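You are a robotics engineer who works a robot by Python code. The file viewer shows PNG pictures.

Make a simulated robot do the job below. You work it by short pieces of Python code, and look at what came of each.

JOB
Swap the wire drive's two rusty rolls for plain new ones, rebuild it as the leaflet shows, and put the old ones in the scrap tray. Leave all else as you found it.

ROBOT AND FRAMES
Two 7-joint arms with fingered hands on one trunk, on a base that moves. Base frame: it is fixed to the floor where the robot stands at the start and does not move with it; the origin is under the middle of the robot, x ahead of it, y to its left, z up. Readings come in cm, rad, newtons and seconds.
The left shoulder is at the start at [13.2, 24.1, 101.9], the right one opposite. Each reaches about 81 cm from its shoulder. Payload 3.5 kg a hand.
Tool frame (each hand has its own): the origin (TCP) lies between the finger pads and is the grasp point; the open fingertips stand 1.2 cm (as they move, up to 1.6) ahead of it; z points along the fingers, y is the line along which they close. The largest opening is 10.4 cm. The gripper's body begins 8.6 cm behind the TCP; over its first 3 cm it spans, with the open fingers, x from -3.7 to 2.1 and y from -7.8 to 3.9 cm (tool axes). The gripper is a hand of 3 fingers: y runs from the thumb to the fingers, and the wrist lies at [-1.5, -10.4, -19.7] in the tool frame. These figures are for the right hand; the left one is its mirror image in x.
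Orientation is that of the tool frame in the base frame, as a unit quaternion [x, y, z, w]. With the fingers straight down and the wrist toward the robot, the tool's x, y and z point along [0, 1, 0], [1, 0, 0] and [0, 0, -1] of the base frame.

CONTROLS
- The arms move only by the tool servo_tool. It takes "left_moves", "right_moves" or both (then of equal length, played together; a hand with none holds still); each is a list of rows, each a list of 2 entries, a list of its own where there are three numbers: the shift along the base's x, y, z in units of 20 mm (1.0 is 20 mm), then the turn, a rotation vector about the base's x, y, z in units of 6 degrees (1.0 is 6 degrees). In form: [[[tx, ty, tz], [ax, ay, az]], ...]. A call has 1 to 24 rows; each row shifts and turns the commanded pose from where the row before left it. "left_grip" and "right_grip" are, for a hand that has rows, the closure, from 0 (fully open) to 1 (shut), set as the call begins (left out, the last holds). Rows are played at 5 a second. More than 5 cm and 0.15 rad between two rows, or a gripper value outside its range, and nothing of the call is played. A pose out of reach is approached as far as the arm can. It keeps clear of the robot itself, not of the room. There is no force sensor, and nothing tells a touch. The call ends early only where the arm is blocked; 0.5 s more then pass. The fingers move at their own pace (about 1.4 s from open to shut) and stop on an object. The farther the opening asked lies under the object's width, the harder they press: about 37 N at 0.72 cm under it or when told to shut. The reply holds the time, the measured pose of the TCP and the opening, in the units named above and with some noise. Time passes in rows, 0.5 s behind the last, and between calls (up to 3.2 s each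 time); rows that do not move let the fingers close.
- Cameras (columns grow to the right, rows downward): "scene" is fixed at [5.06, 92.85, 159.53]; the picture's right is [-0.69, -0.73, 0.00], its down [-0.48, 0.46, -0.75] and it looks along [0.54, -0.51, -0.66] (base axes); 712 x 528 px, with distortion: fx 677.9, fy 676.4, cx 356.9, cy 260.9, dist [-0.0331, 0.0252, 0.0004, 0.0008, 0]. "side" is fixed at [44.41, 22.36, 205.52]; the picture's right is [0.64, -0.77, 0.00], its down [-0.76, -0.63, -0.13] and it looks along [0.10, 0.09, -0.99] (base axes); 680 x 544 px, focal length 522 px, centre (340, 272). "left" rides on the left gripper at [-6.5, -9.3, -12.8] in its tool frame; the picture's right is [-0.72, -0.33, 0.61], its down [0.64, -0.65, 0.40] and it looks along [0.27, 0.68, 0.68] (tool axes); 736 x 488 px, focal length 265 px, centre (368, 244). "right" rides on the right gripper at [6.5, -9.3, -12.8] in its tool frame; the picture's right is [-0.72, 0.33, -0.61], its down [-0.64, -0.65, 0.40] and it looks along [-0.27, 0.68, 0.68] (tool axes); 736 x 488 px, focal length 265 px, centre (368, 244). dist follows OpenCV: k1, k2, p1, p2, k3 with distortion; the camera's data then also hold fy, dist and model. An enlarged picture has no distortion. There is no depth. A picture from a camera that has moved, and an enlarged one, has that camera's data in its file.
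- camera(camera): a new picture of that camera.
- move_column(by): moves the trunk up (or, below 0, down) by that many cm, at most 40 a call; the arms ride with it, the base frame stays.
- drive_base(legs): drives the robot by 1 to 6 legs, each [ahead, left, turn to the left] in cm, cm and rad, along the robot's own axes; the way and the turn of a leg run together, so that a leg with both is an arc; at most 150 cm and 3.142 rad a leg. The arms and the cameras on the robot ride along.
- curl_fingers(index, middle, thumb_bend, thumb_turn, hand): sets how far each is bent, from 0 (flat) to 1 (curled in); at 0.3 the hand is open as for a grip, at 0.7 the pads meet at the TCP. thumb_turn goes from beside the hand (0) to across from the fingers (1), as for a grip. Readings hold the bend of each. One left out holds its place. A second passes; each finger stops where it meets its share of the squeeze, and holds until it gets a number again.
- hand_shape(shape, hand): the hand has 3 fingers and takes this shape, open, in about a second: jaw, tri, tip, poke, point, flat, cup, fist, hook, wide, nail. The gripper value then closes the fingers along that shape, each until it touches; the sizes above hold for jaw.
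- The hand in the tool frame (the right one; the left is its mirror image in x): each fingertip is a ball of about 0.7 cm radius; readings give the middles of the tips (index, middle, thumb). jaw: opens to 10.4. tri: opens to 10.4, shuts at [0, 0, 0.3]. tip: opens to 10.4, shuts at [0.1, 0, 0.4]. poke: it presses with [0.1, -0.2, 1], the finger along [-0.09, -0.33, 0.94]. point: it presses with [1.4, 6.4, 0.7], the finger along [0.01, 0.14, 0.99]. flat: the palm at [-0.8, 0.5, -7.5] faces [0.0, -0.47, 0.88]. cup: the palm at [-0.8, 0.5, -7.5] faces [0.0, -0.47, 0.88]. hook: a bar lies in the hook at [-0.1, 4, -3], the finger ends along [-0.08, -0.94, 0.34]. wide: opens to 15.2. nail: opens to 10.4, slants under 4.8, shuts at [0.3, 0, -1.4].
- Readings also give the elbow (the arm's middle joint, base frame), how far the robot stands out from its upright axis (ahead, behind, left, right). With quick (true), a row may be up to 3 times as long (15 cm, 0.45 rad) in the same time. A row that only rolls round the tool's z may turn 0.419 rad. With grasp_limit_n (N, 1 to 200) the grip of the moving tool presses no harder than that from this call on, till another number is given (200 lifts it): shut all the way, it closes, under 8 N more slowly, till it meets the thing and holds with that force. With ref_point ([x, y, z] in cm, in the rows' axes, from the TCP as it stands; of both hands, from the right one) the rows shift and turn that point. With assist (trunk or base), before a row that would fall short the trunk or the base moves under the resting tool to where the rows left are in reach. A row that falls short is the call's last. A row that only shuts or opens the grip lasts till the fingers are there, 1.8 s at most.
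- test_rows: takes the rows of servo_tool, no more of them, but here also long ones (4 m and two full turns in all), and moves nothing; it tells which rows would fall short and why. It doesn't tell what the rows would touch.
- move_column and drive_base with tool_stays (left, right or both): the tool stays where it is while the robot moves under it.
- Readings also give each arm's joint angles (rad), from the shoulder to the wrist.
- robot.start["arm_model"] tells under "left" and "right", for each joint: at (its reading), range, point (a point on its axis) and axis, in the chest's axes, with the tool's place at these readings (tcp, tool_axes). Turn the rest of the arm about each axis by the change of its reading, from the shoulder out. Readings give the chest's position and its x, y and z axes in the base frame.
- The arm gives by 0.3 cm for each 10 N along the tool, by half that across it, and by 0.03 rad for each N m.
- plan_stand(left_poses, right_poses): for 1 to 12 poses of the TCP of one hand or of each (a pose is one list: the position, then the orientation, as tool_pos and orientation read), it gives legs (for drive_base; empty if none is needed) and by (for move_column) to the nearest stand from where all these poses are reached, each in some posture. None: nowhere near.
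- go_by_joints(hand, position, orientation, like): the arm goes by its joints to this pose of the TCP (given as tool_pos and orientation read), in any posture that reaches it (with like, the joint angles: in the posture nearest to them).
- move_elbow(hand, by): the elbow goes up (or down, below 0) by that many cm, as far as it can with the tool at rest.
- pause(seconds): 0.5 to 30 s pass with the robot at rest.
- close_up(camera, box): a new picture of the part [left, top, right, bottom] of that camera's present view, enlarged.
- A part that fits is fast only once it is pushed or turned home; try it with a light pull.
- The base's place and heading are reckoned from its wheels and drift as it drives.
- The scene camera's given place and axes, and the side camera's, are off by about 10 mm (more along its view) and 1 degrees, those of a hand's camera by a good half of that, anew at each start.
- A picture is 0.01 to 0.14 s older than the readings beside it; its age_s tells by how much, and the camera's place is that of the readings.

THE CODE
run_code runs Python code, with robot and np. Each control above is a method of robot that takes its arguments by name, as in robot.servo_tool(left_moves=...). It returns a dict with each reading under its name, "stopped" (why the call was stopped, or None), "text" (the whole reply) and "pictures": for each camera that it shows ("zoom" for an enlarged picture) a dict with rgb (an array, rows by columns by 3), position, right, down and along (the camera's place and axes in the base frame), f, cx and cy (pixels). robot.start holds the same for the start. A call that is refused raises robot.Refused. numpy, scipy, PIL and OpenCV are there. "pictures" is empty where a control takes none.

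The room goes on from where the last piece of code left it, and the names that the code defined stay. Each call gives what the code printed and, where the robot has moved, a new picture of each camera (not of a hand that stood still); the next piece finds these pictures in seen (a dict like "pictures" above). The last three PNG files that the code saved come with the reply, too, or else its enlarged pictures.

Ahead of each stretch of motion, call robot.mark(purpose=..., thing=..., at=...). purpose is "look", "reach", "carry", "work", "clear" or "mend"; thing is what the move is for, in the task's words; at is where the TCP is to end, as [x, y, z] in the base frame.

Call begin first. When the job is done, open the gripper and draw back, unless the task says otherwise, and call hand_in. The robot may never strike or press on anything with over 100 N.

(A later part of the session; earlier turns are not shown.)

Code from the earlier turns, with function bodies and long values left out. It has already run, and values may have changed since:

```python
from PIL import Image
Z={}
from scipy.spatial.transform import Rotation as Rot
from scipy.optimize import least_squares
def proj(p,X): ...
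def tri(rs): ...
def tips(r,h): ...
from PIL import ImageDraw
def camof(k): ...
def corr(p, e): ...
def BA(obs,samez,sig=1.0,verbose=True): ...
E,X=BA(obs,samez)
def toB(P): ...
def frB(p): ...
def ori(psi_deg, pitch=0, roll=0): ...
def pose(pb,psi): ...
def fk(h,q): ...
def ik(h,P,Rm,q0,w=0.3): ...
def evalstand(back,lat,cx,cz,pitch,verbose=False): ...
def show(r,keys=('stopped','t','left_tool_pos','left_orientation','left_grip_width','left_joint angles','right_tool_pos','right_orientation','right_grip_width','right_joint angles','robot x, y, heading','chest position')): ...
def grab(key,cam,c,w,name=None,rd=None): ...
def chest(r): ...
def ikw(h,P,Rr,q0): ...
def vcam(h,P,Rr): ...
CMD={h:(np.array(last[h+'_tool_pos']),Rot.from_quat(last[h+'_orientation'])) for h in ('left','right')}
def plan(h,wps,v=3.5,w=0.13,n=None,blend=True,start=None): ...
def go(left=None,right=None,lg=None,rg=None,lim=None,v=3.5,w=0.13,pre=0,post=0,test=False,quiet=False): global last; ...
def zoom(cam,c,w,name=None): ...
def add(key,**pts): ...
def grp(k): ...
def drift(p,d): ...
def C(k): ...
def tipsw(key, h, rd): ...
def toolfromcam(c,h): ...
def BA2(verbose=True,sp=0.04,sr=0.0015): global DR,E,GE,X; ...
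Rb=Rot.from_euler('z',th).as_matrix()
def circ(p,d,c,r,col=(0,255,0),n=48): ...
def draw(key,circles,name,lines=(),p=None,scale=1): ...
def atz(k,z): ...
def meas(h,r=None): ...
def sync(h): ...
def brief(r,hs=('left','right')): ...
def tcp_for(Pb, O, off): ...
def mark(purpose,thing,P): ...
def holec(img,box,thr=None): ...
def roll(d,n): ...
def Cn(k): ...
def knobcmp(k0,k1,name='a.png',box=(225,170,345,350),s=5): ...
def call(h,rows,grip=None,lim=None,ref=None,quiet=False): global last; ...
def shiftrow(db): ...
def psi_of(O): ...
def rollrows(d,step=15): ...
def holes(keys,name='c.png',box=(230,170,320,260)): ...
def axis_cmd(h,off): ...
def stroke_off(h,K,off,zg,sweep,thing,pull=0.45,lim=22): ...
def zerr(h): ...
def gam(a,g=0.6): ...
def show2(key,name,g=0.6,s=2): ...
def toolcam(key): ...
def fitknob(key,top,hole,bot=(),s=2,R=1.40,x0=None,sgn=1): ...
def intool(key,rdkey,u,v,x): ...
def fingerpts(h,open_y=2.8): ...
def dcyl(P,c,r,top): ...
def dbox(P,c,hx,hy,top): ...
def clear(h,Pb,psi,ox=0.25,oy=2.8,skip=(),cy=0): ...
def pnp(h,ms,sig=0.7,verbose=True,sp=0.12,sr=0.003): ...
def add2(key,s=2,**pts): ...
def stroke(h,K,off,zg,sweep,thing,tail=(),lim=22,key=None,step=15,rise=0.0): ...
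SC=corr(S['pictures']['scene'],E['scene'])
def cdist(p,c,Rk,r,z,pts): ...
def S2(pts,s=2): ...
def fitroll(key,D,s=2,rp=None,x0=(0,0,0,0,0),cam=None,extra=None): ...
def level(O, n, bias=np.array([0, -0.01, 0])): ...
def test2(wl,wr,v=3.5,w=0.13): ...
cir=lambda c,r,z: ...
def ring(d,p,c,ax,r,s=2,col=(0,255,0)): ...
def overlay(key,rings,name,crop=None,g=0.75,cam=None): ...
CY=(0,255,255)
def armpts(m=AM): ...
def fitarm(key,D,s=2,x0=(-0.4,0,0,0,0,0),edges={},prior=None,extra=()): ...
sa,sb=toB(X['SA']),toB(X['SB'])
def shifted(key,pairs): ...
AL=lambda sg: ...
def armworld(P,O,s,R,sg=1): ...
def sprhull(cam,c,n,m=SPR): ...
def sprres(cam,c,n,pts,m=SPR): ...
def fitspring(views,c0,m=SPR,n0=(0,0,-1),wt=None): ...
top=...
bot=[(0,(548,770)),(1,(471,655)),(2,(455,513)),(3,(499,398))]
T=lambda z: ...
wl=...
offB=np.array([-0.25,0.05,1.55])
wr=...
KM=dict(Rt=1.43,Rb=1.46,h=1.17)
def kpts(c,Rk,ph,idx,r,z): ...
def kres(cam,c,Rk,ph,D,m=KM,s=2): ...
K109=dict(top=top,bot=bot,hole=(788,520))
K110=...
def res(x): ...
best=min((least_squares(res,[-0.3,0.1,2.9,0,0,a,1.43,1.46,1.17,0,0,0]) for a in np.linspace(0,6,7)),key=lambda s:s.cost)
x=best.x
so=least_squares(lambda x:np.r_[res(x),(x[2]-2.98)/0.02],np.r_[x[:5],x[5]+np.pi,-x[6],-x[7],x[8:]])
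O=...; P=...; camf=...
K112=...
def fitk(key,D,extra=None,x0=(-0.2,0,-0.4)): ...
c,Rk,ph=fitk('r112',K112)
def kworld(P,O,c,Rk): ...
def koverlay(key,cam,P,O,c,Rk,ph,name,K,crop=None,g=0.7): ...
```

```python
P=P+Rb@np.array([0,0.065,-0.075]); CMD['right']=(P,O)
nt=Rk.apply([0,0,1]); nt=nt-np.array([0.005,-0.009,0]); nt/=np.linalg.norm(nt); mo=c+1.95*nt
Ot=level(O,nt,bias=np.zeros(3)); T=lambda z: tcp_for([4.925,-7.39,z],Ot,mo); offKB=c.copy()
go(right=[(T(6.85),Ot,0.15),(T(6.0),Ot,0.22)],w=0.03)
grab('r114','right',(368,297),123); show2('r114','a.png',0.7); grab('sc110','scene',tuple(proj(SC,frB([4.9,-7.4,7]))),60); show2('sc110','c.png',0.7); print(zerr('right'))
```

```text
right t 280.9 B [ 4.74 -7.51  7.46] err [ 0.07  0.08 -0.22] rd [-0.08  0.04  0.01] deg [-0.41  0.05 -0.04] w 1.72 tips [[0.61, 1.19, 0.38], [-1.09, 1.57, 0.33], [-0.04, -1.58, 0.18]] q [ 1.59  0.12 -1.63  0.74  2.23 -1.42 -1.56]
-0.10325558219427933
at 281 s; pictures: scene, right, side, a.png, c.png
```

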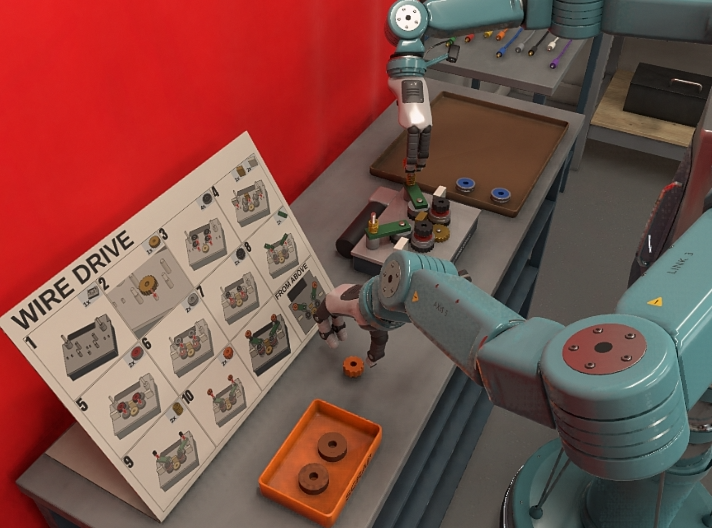

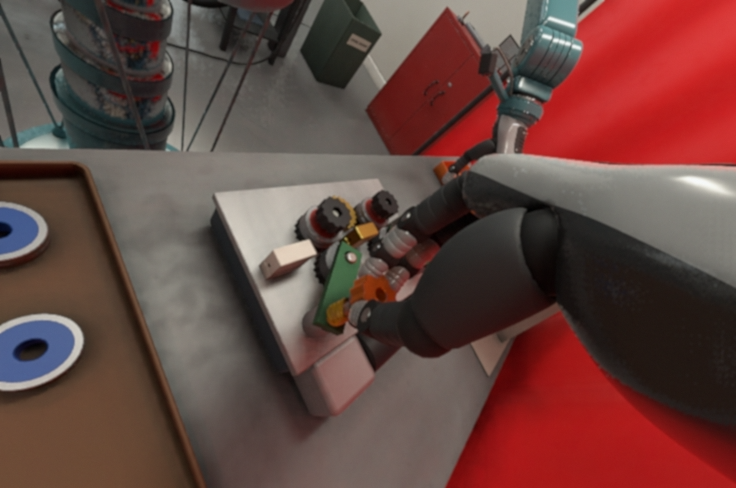

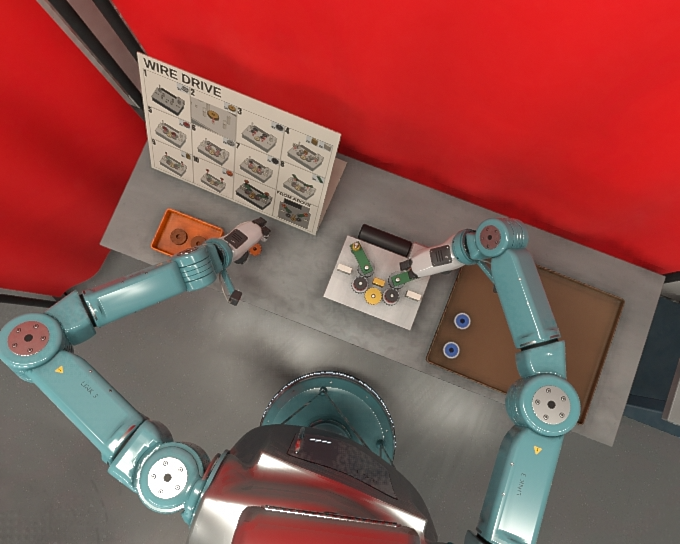

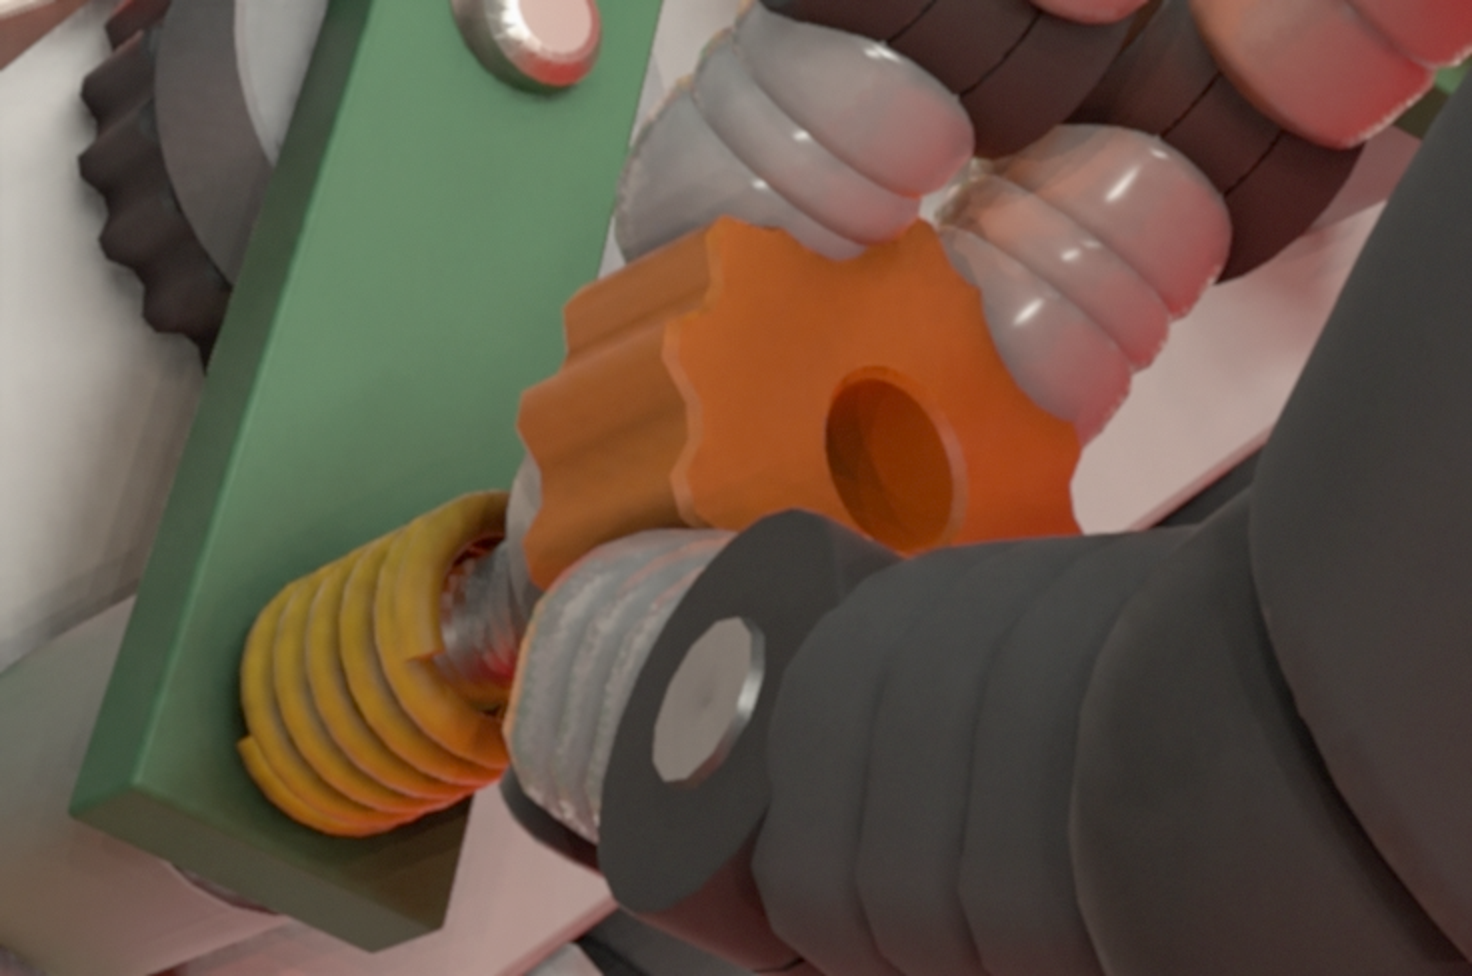

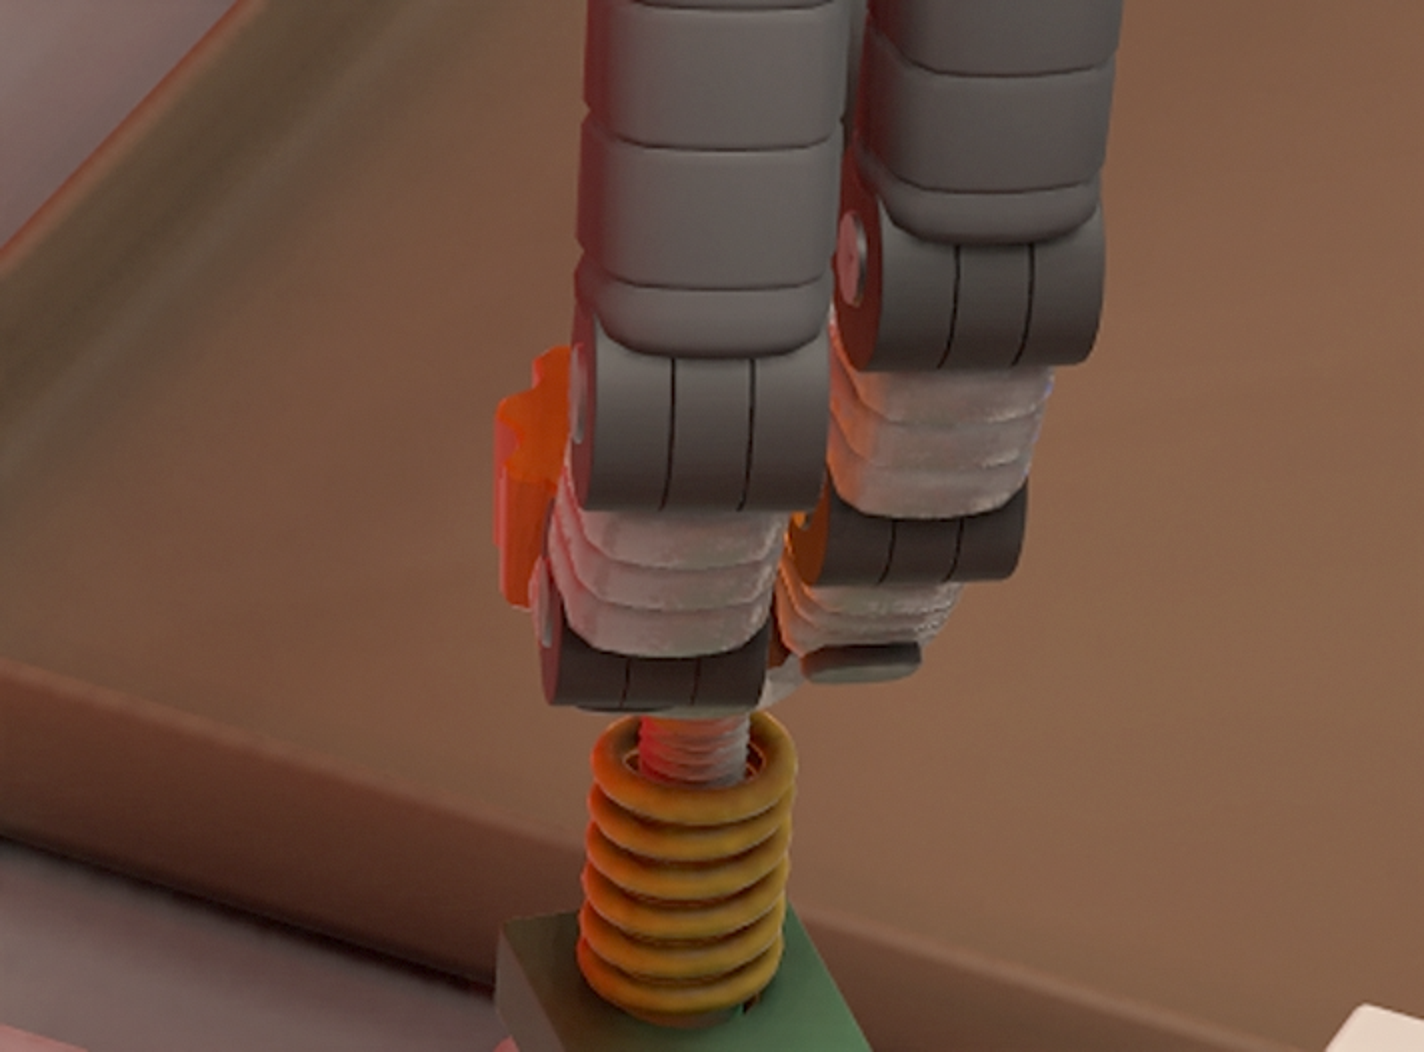

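```python
grab('r115','right',(310,250),240); show2('r115','c.png',0.75)
K114=dict(top=[(1,(680,492)),(2,(673,338)),(3,(717,226)),(5,(926,226))],bot=[(1,(533,570)),(2,(518,412)),(3,(568,305))],hole=(897,463))
c,Rk,ph=fitk('r114',K114)
```

```text
r114 top [-0.35  0.   -0.42] axis [ 0.029 -0.083  0.996] phase 287.3 rms 1.72
at 281 s; pictures: c.png
```

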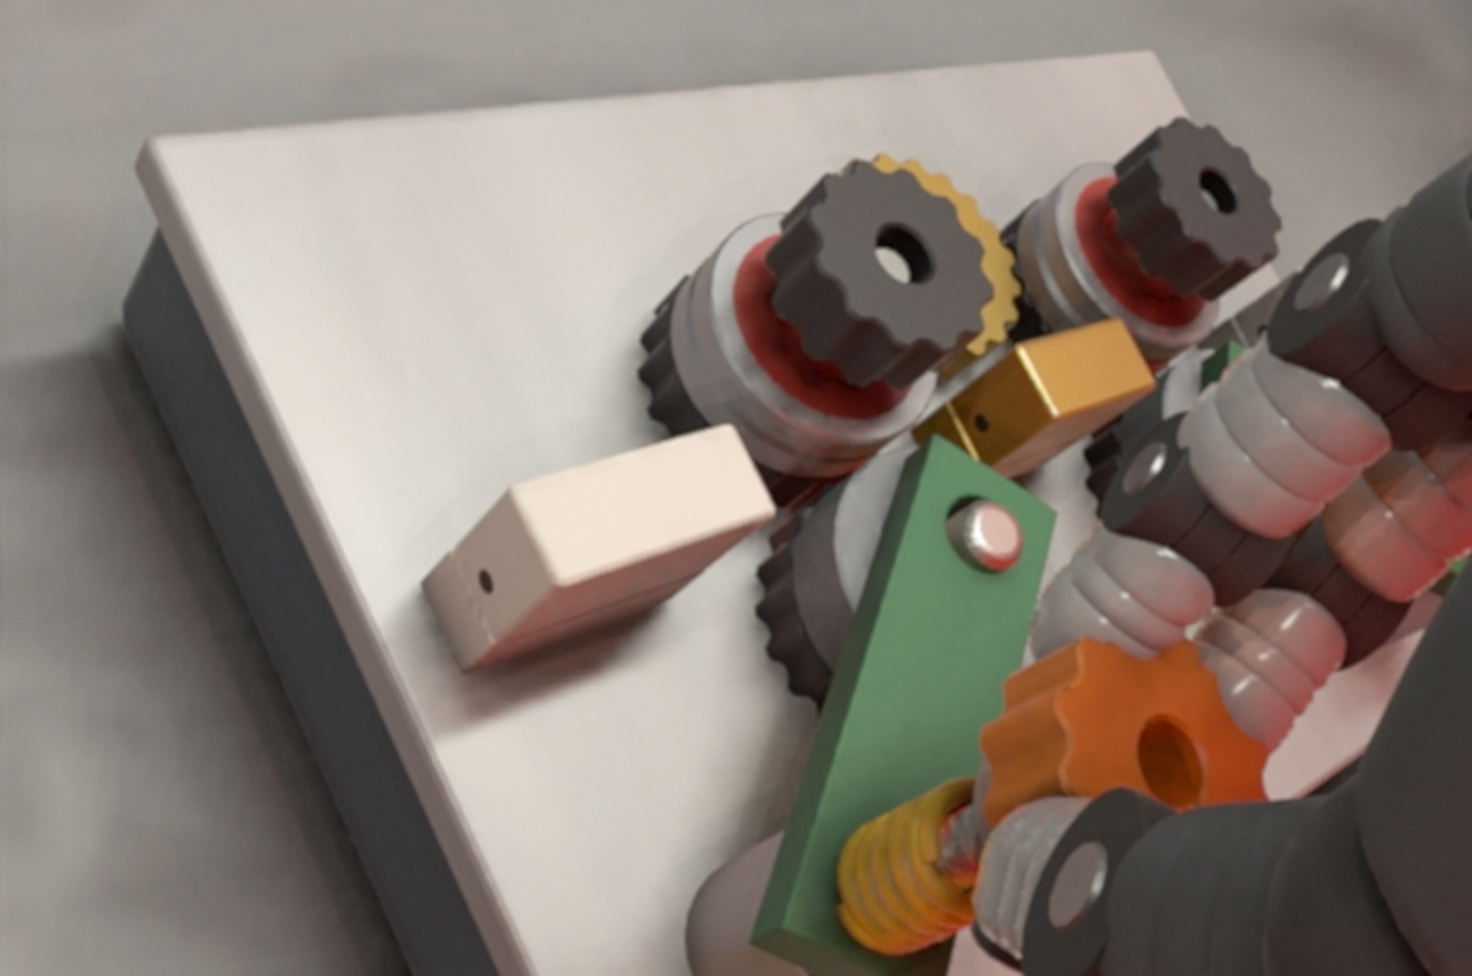

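```python
P,O,camf=pnp('right',[('r115','BB',(905,255),2),('r115','BA',(1218,192),2),('r115','PB',(996,532),2),('r115','C_fr',(155,138),2),('r115','C_fl',(1152,51),2)],sig=0.9)
t,n=kworld(P,O,c,Rk)
koverlay('sc110',Cn('sc110'),P,O,c,Rk,ph,'a.png','SB',(400,230,1050,930)); koverlay('r114',camf('r114'),P,O,c,Rk,ph,'b.png','SB')
```

```text
pnp [ 4.73 -7.58  7.78] shift [-0.01 -0.08  0.32] [ 0.1  -0.14  0.08] sd [0.03 0.03 0.04] res [ 0.2 -0.6  0.8 -0.8  0.1 -0.4 -0.9  0.8  0.3  0.9] vs cmd [0.06 0.01 0.1 ] [-0.31 -0.09  0.04]
top [ 5.03 -7.41  8.21] mouth [ 5.07 -7.55  6.26] axis [ 0.018 -0.074 -0.997]
at 281 s; pictures: a.png, b.png
```

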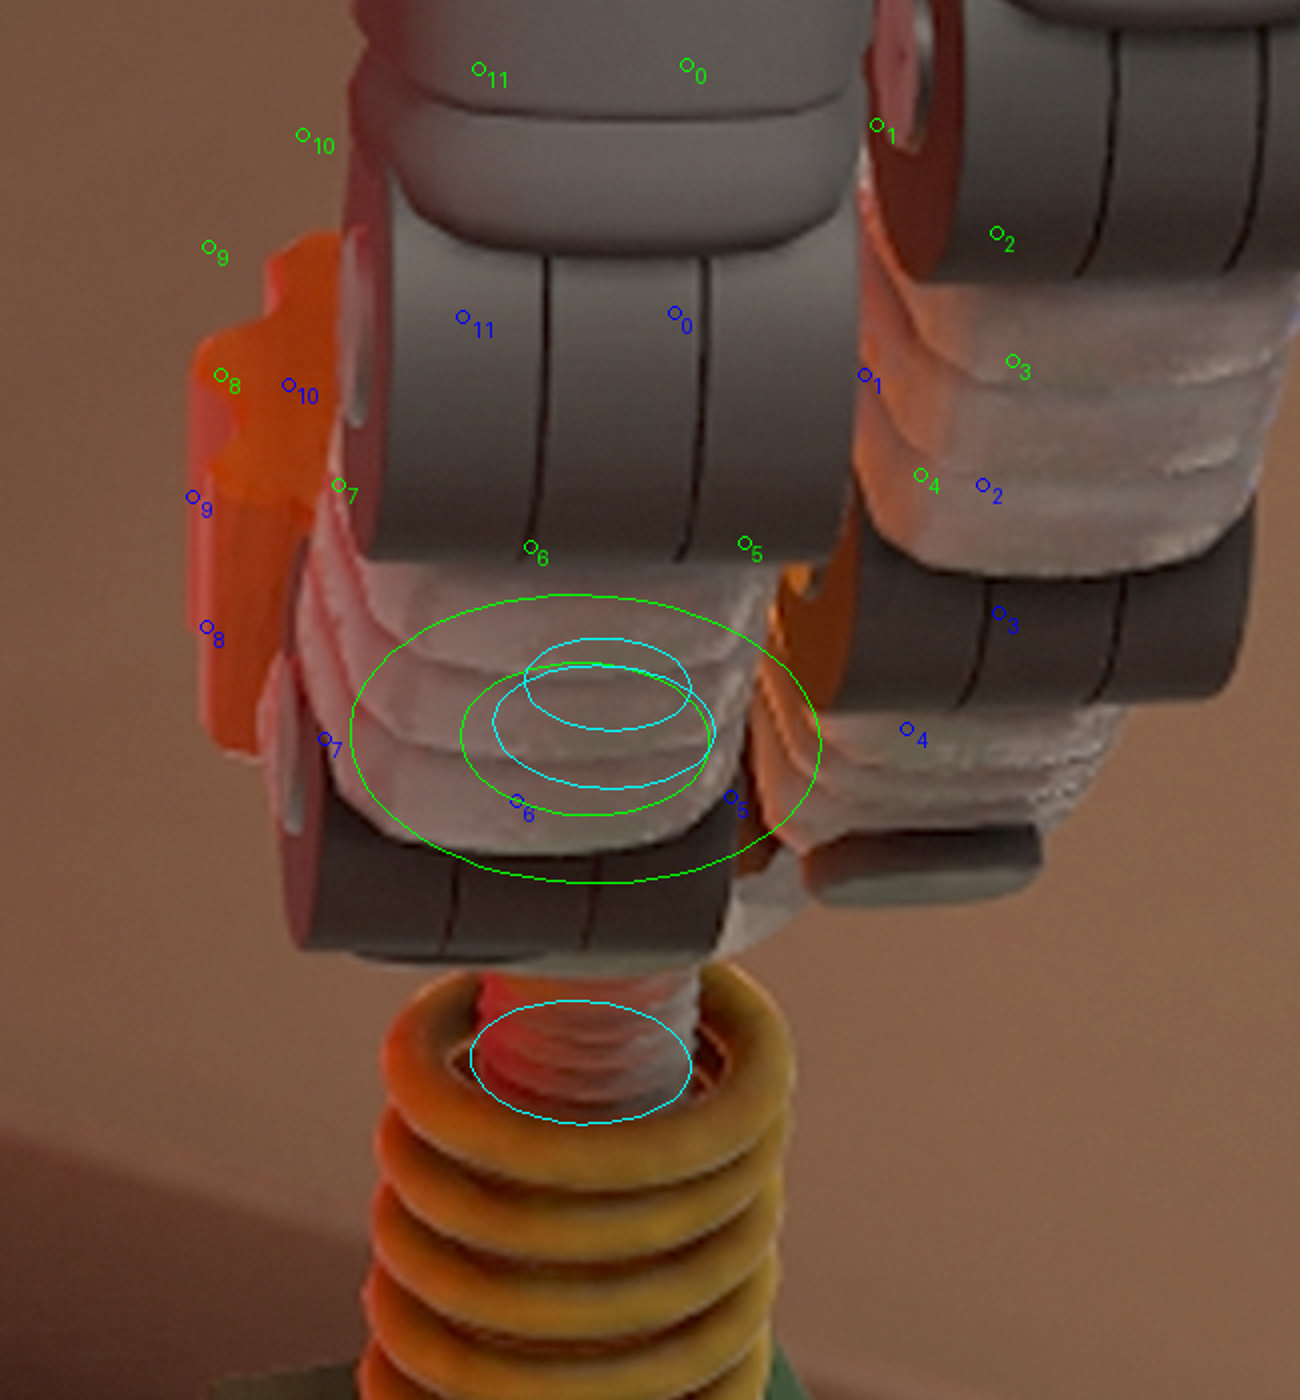

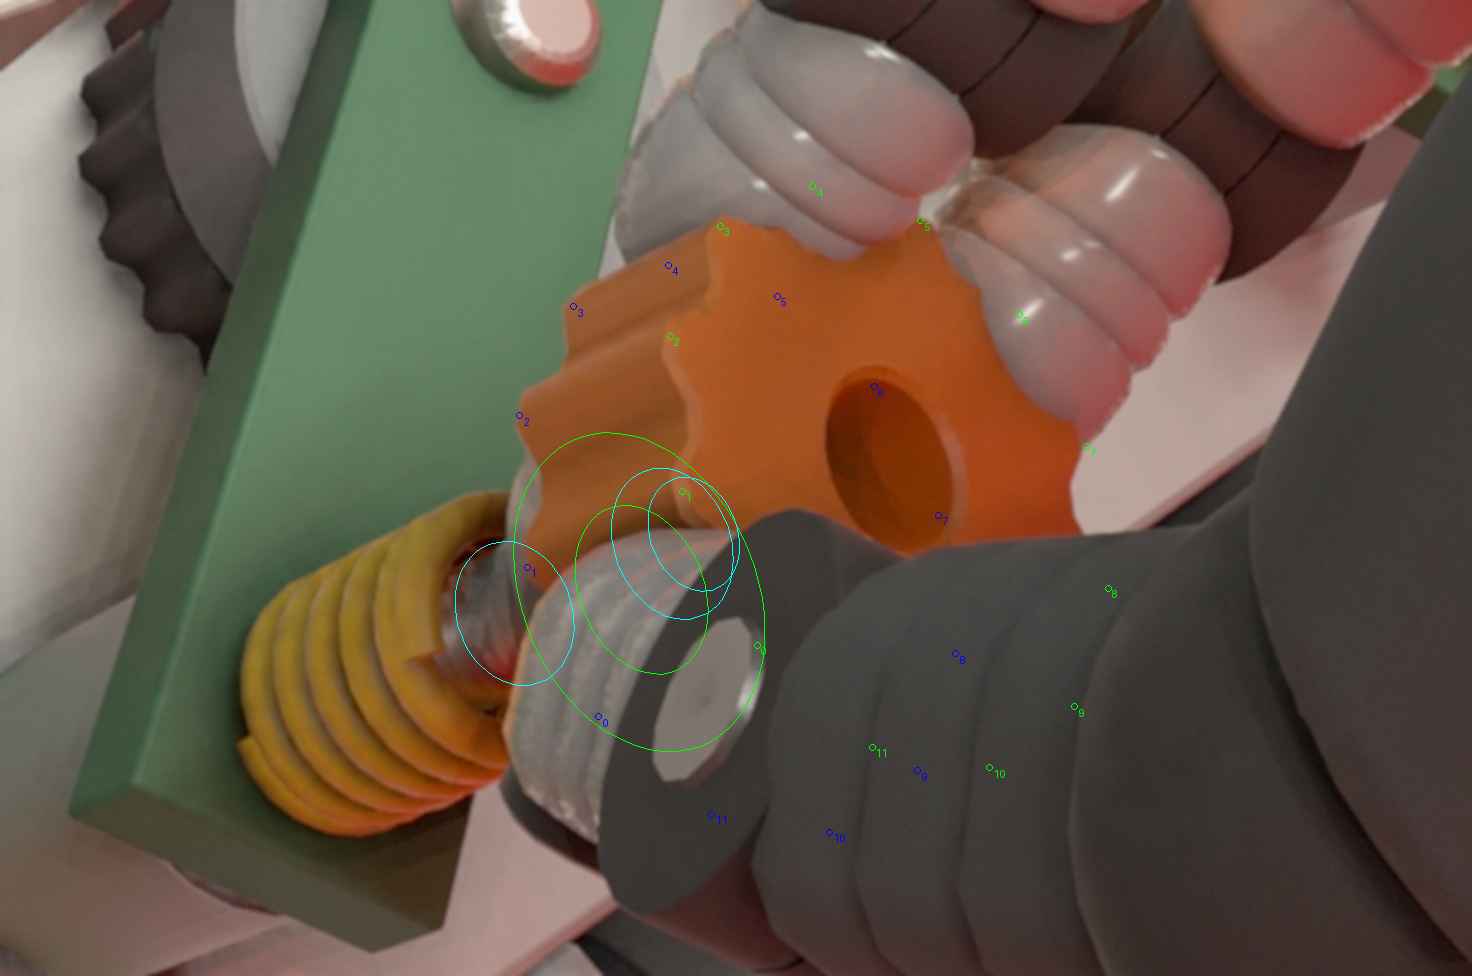

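```python
cs=Cn('sc110'); Ds=dict(top=[(9,(500,405)),(8,(508,471)),(10,(546,356))],bot=[(8,(506,598)),(9,(495,541))])
ex=lambda c,Rk,ph: 0.7*np.array(kres(cs,P+O.apply(c),O*Rk,ph,Ds))
c,Rk,ph=fitk('r114',K114,extra=ex); t,n=kworld(P,O,c,Rk)
koverlay('sc110',cs,P,O,c,Rk,ph,'a.png','SB',(400,230,1050,930))
```

```text
r114 top [-0.45  0.18 -0.17] axis [ 0.059 -0.065  0.996] phase 286.0 rms 2.67
top [ 5.03 -7.2   7.96] mouth [ 5.   -7.34  6.01] axis [-0.017 -0.074 -0.997]
at 281 s; pictures: a.png
```

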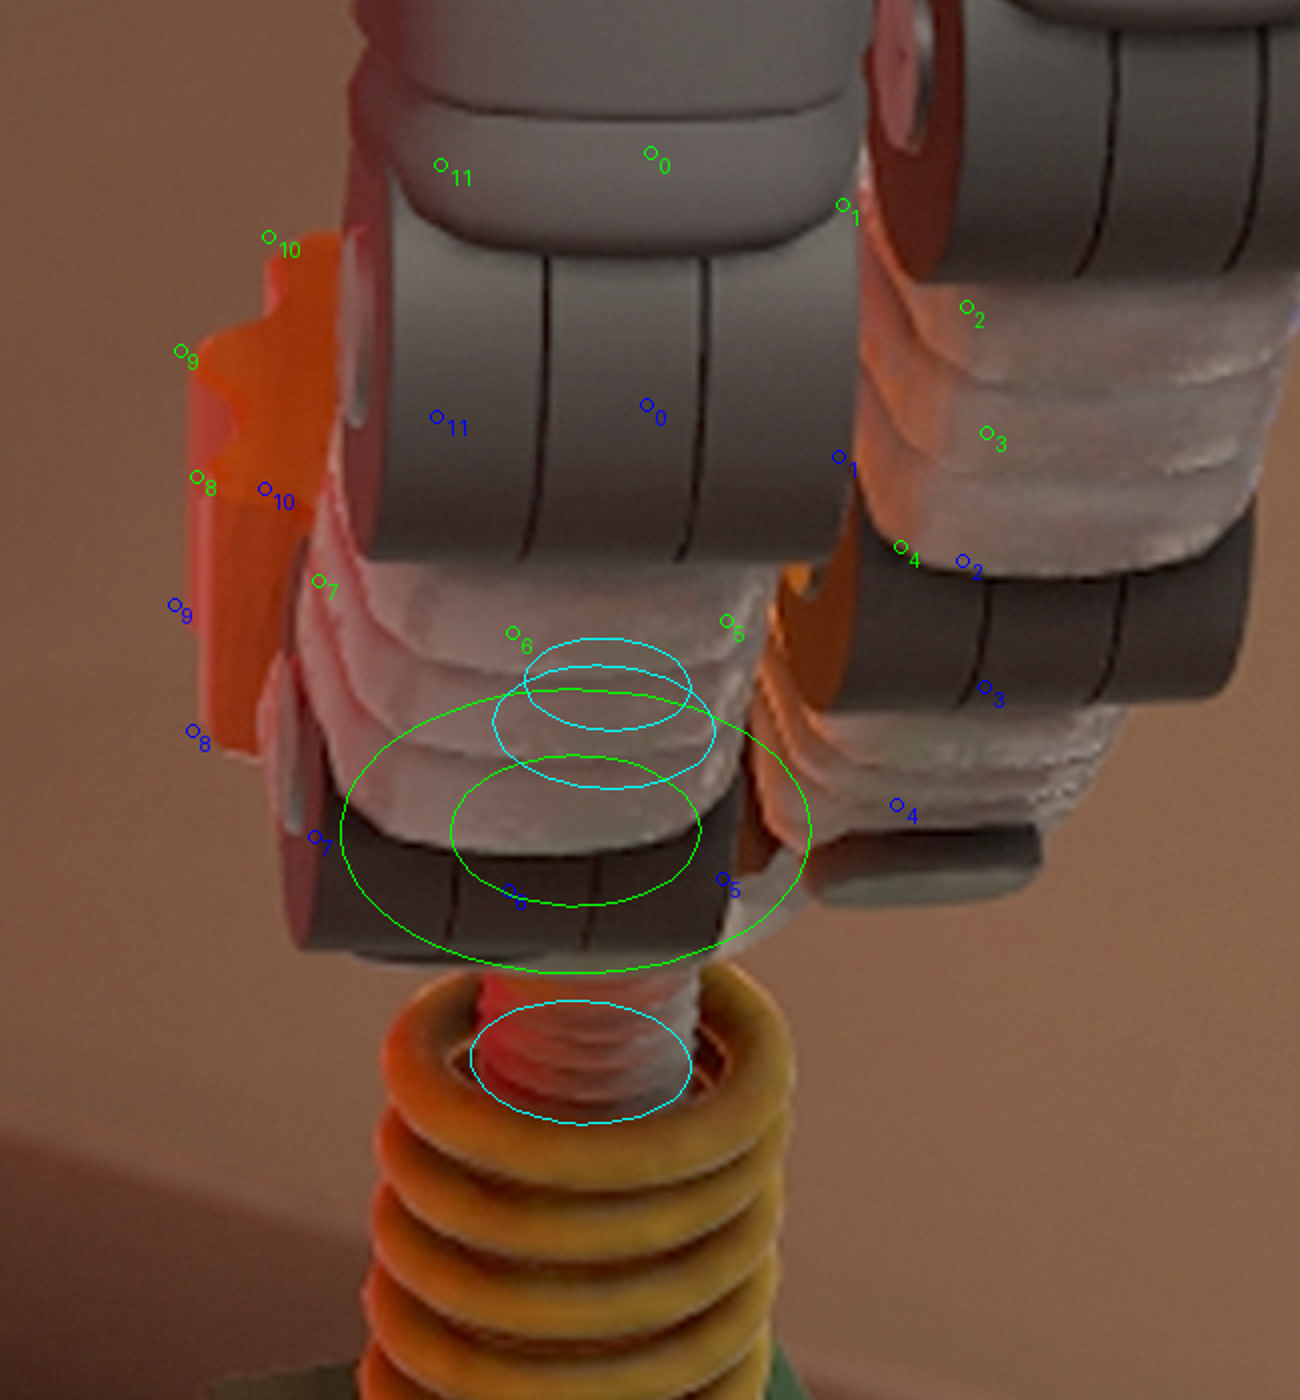

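```python
CMD['right']=(P,O); PR,OR_=CMD['right']; dl=Rb@np.array([-0.08,-0.15,0])
go(right=[(PR+dl+np.array([0,0,-0.15]),OR_,0.12),(PR+dl+np.array([0,0,-0.6]),OR_,0.16)])
grab('r116','right',(368,297),123); show2('r116','a.png',0.7); grab('sc111','scene',tuple(proj(SC,frB([4.9,-7.4,7]))),60); show2('sc111','c.png',0.7); print(zerr('right'))
```

```text
right t 282.1 B [ 4.48 -7.6   7.02] err [-0.17  0.14 -0.16] rd [-0.23  0.06 -0.01] deg [ 0.13  0.19 -0.1 ] w 1.72 tips [[0.61, 1.19, 0.38], [-1.09, 1.57, 0.33], [-0.04, -1.58, 0.18]] q [ 1.58  0.12 -1.63  0.74  2.22 -1.41 -1.57]
-0.08820918348543216
at 282 s; pictures: scene, right, side, a.png, c.png
```

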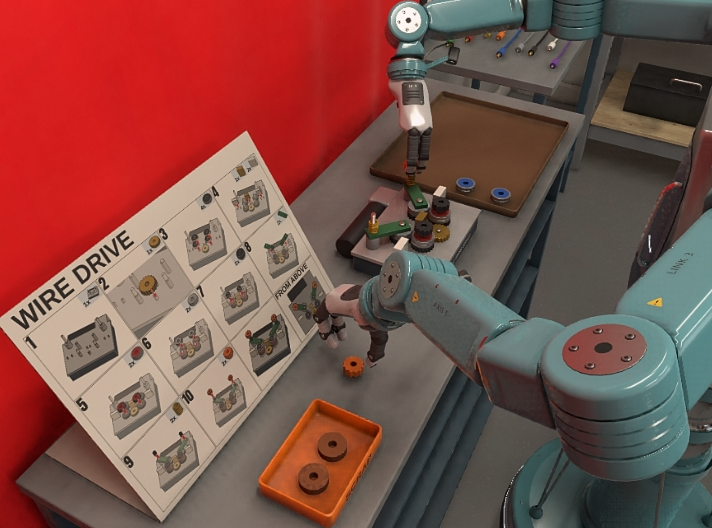

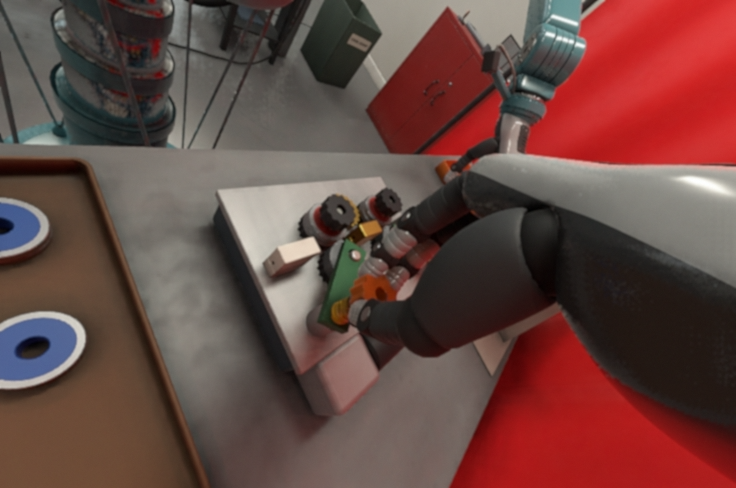

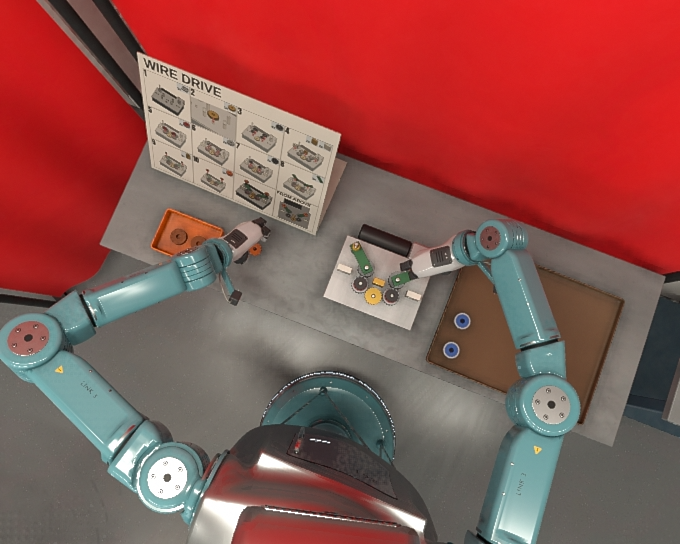

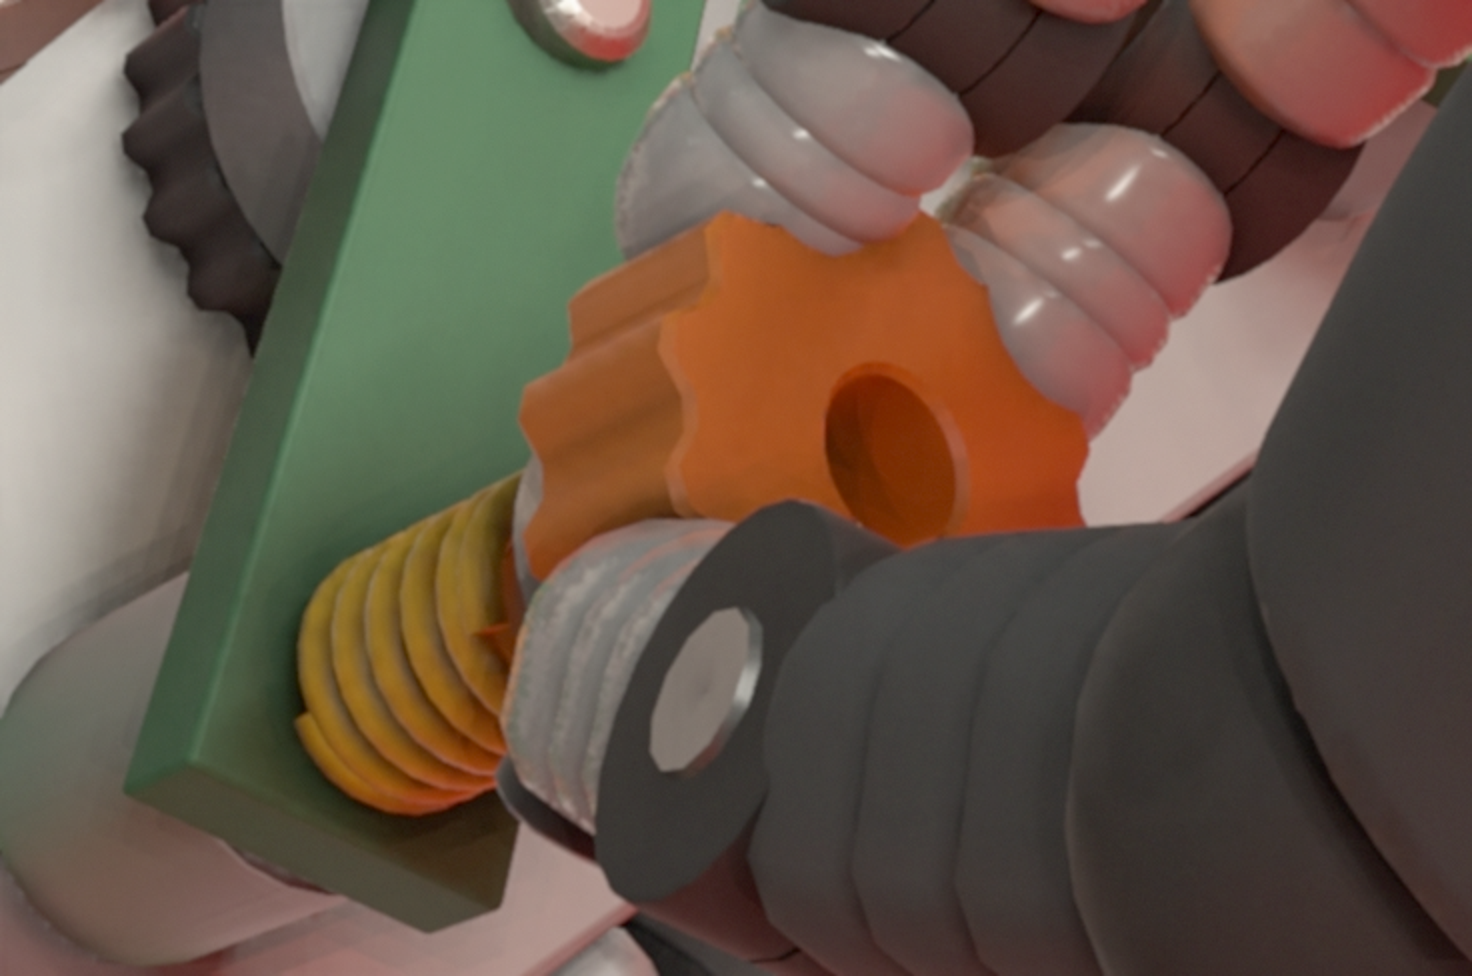

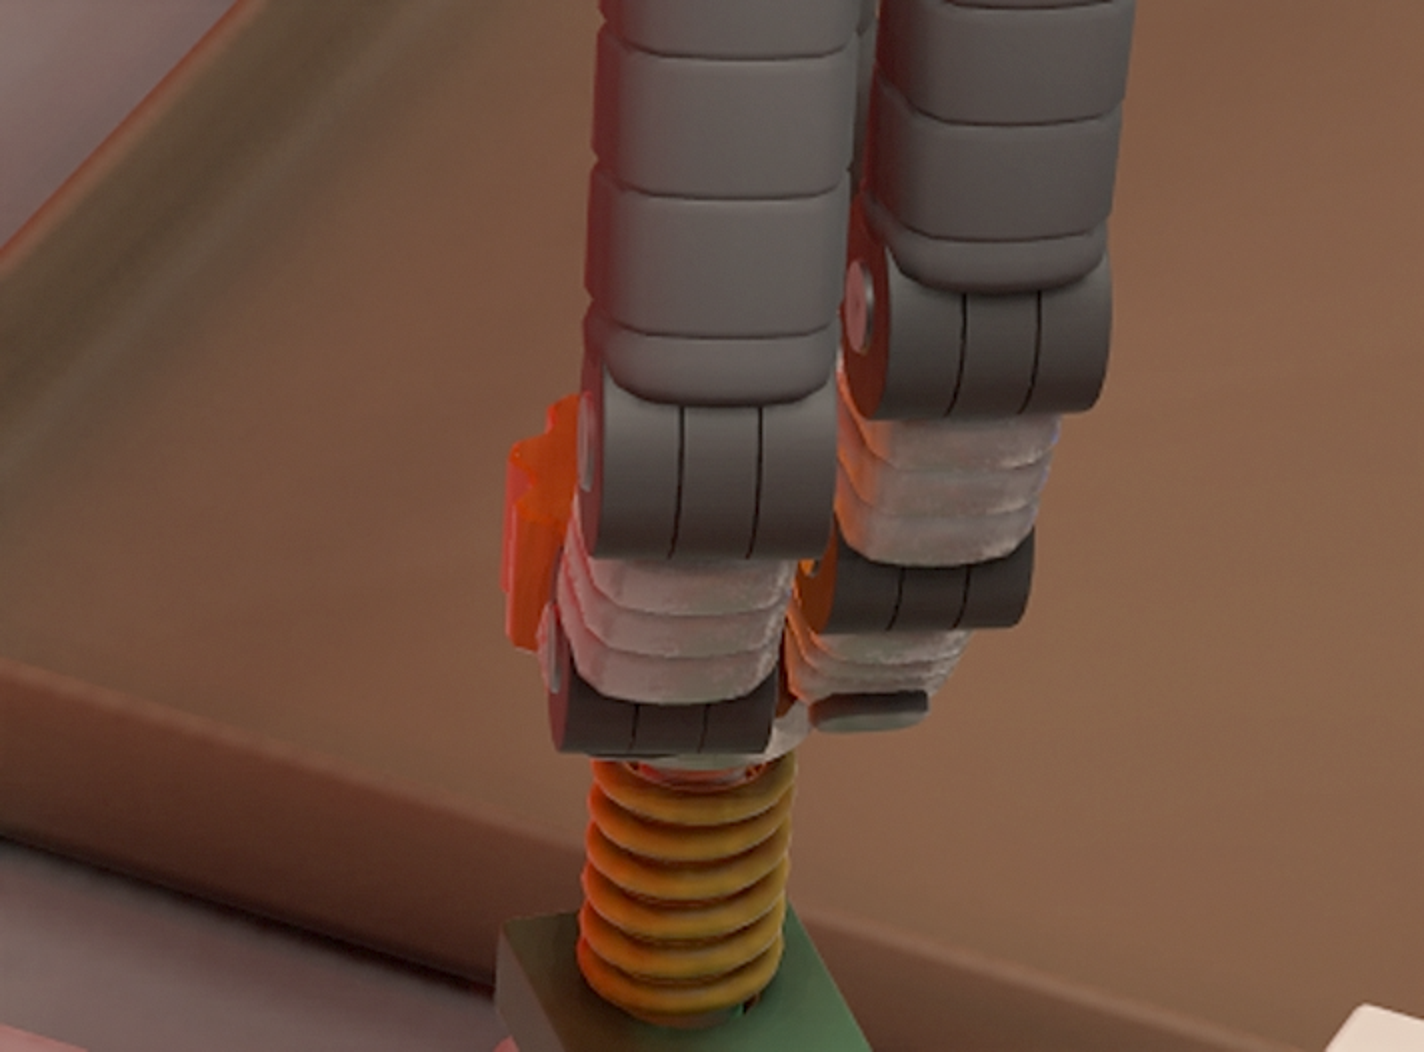

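```python
PR,OR_=CMD['right']; Kx=frB([4.925,-7.39,toB(PR)[2]-0.3]); ref=Kx-PR
Ov=ori(psi_of(OR_)); dv=np.degrees((Ov*OR_.inv()).as_rotvec())/6; print(dv*6,psi_of(OR_))
mark('work','right orange knob',frB([4.925,-7.39,7.0]))
rows=[[shiftrow([0,0,-0.1])[0],[float(a) for a in dv]]]+rollrows(-200,15)
print(robot.test_rows(right_moves=rows)['text'])
call('right',rows,ref=ref)
grab('r117','right',(368,297),123); show2('r117','a.png',0.7); grab('sc112','scene',tuple(proj(SC,frB([4.9,-7.4,7]))),60); show2('sc112','c.png',0.7); print(zerr('right'))
```

```text
[-0.68439392 -0.13978164  0.00203174] 120.31156195325686
every row is in reach
right fingertips at the last pose, as now bent (base frame): [[68.5, 16.5, 96.1], [67.2, 15.5, 96.2], [66.7, 18.7, 96.3]]
right t 285.7 B [ 5.28 -7.15  6.95] err [-0.02  0.01 -0.14] rd [-0.11 -0.07 -0.05] deg [-0.44 -0.45 -0.01] w 1.48 tips [[0.69, 1.16, 0.45], [-1.09, 1.61, 0.41], [-0.05, -1.34, 0.26]] q [ 1.61 -0.23 -1.7   0.83  1.16 -1.93  2.4 ]
-0.09203201670320027
at 286 s; pictures: scene, right, side, a.png, c.png
```

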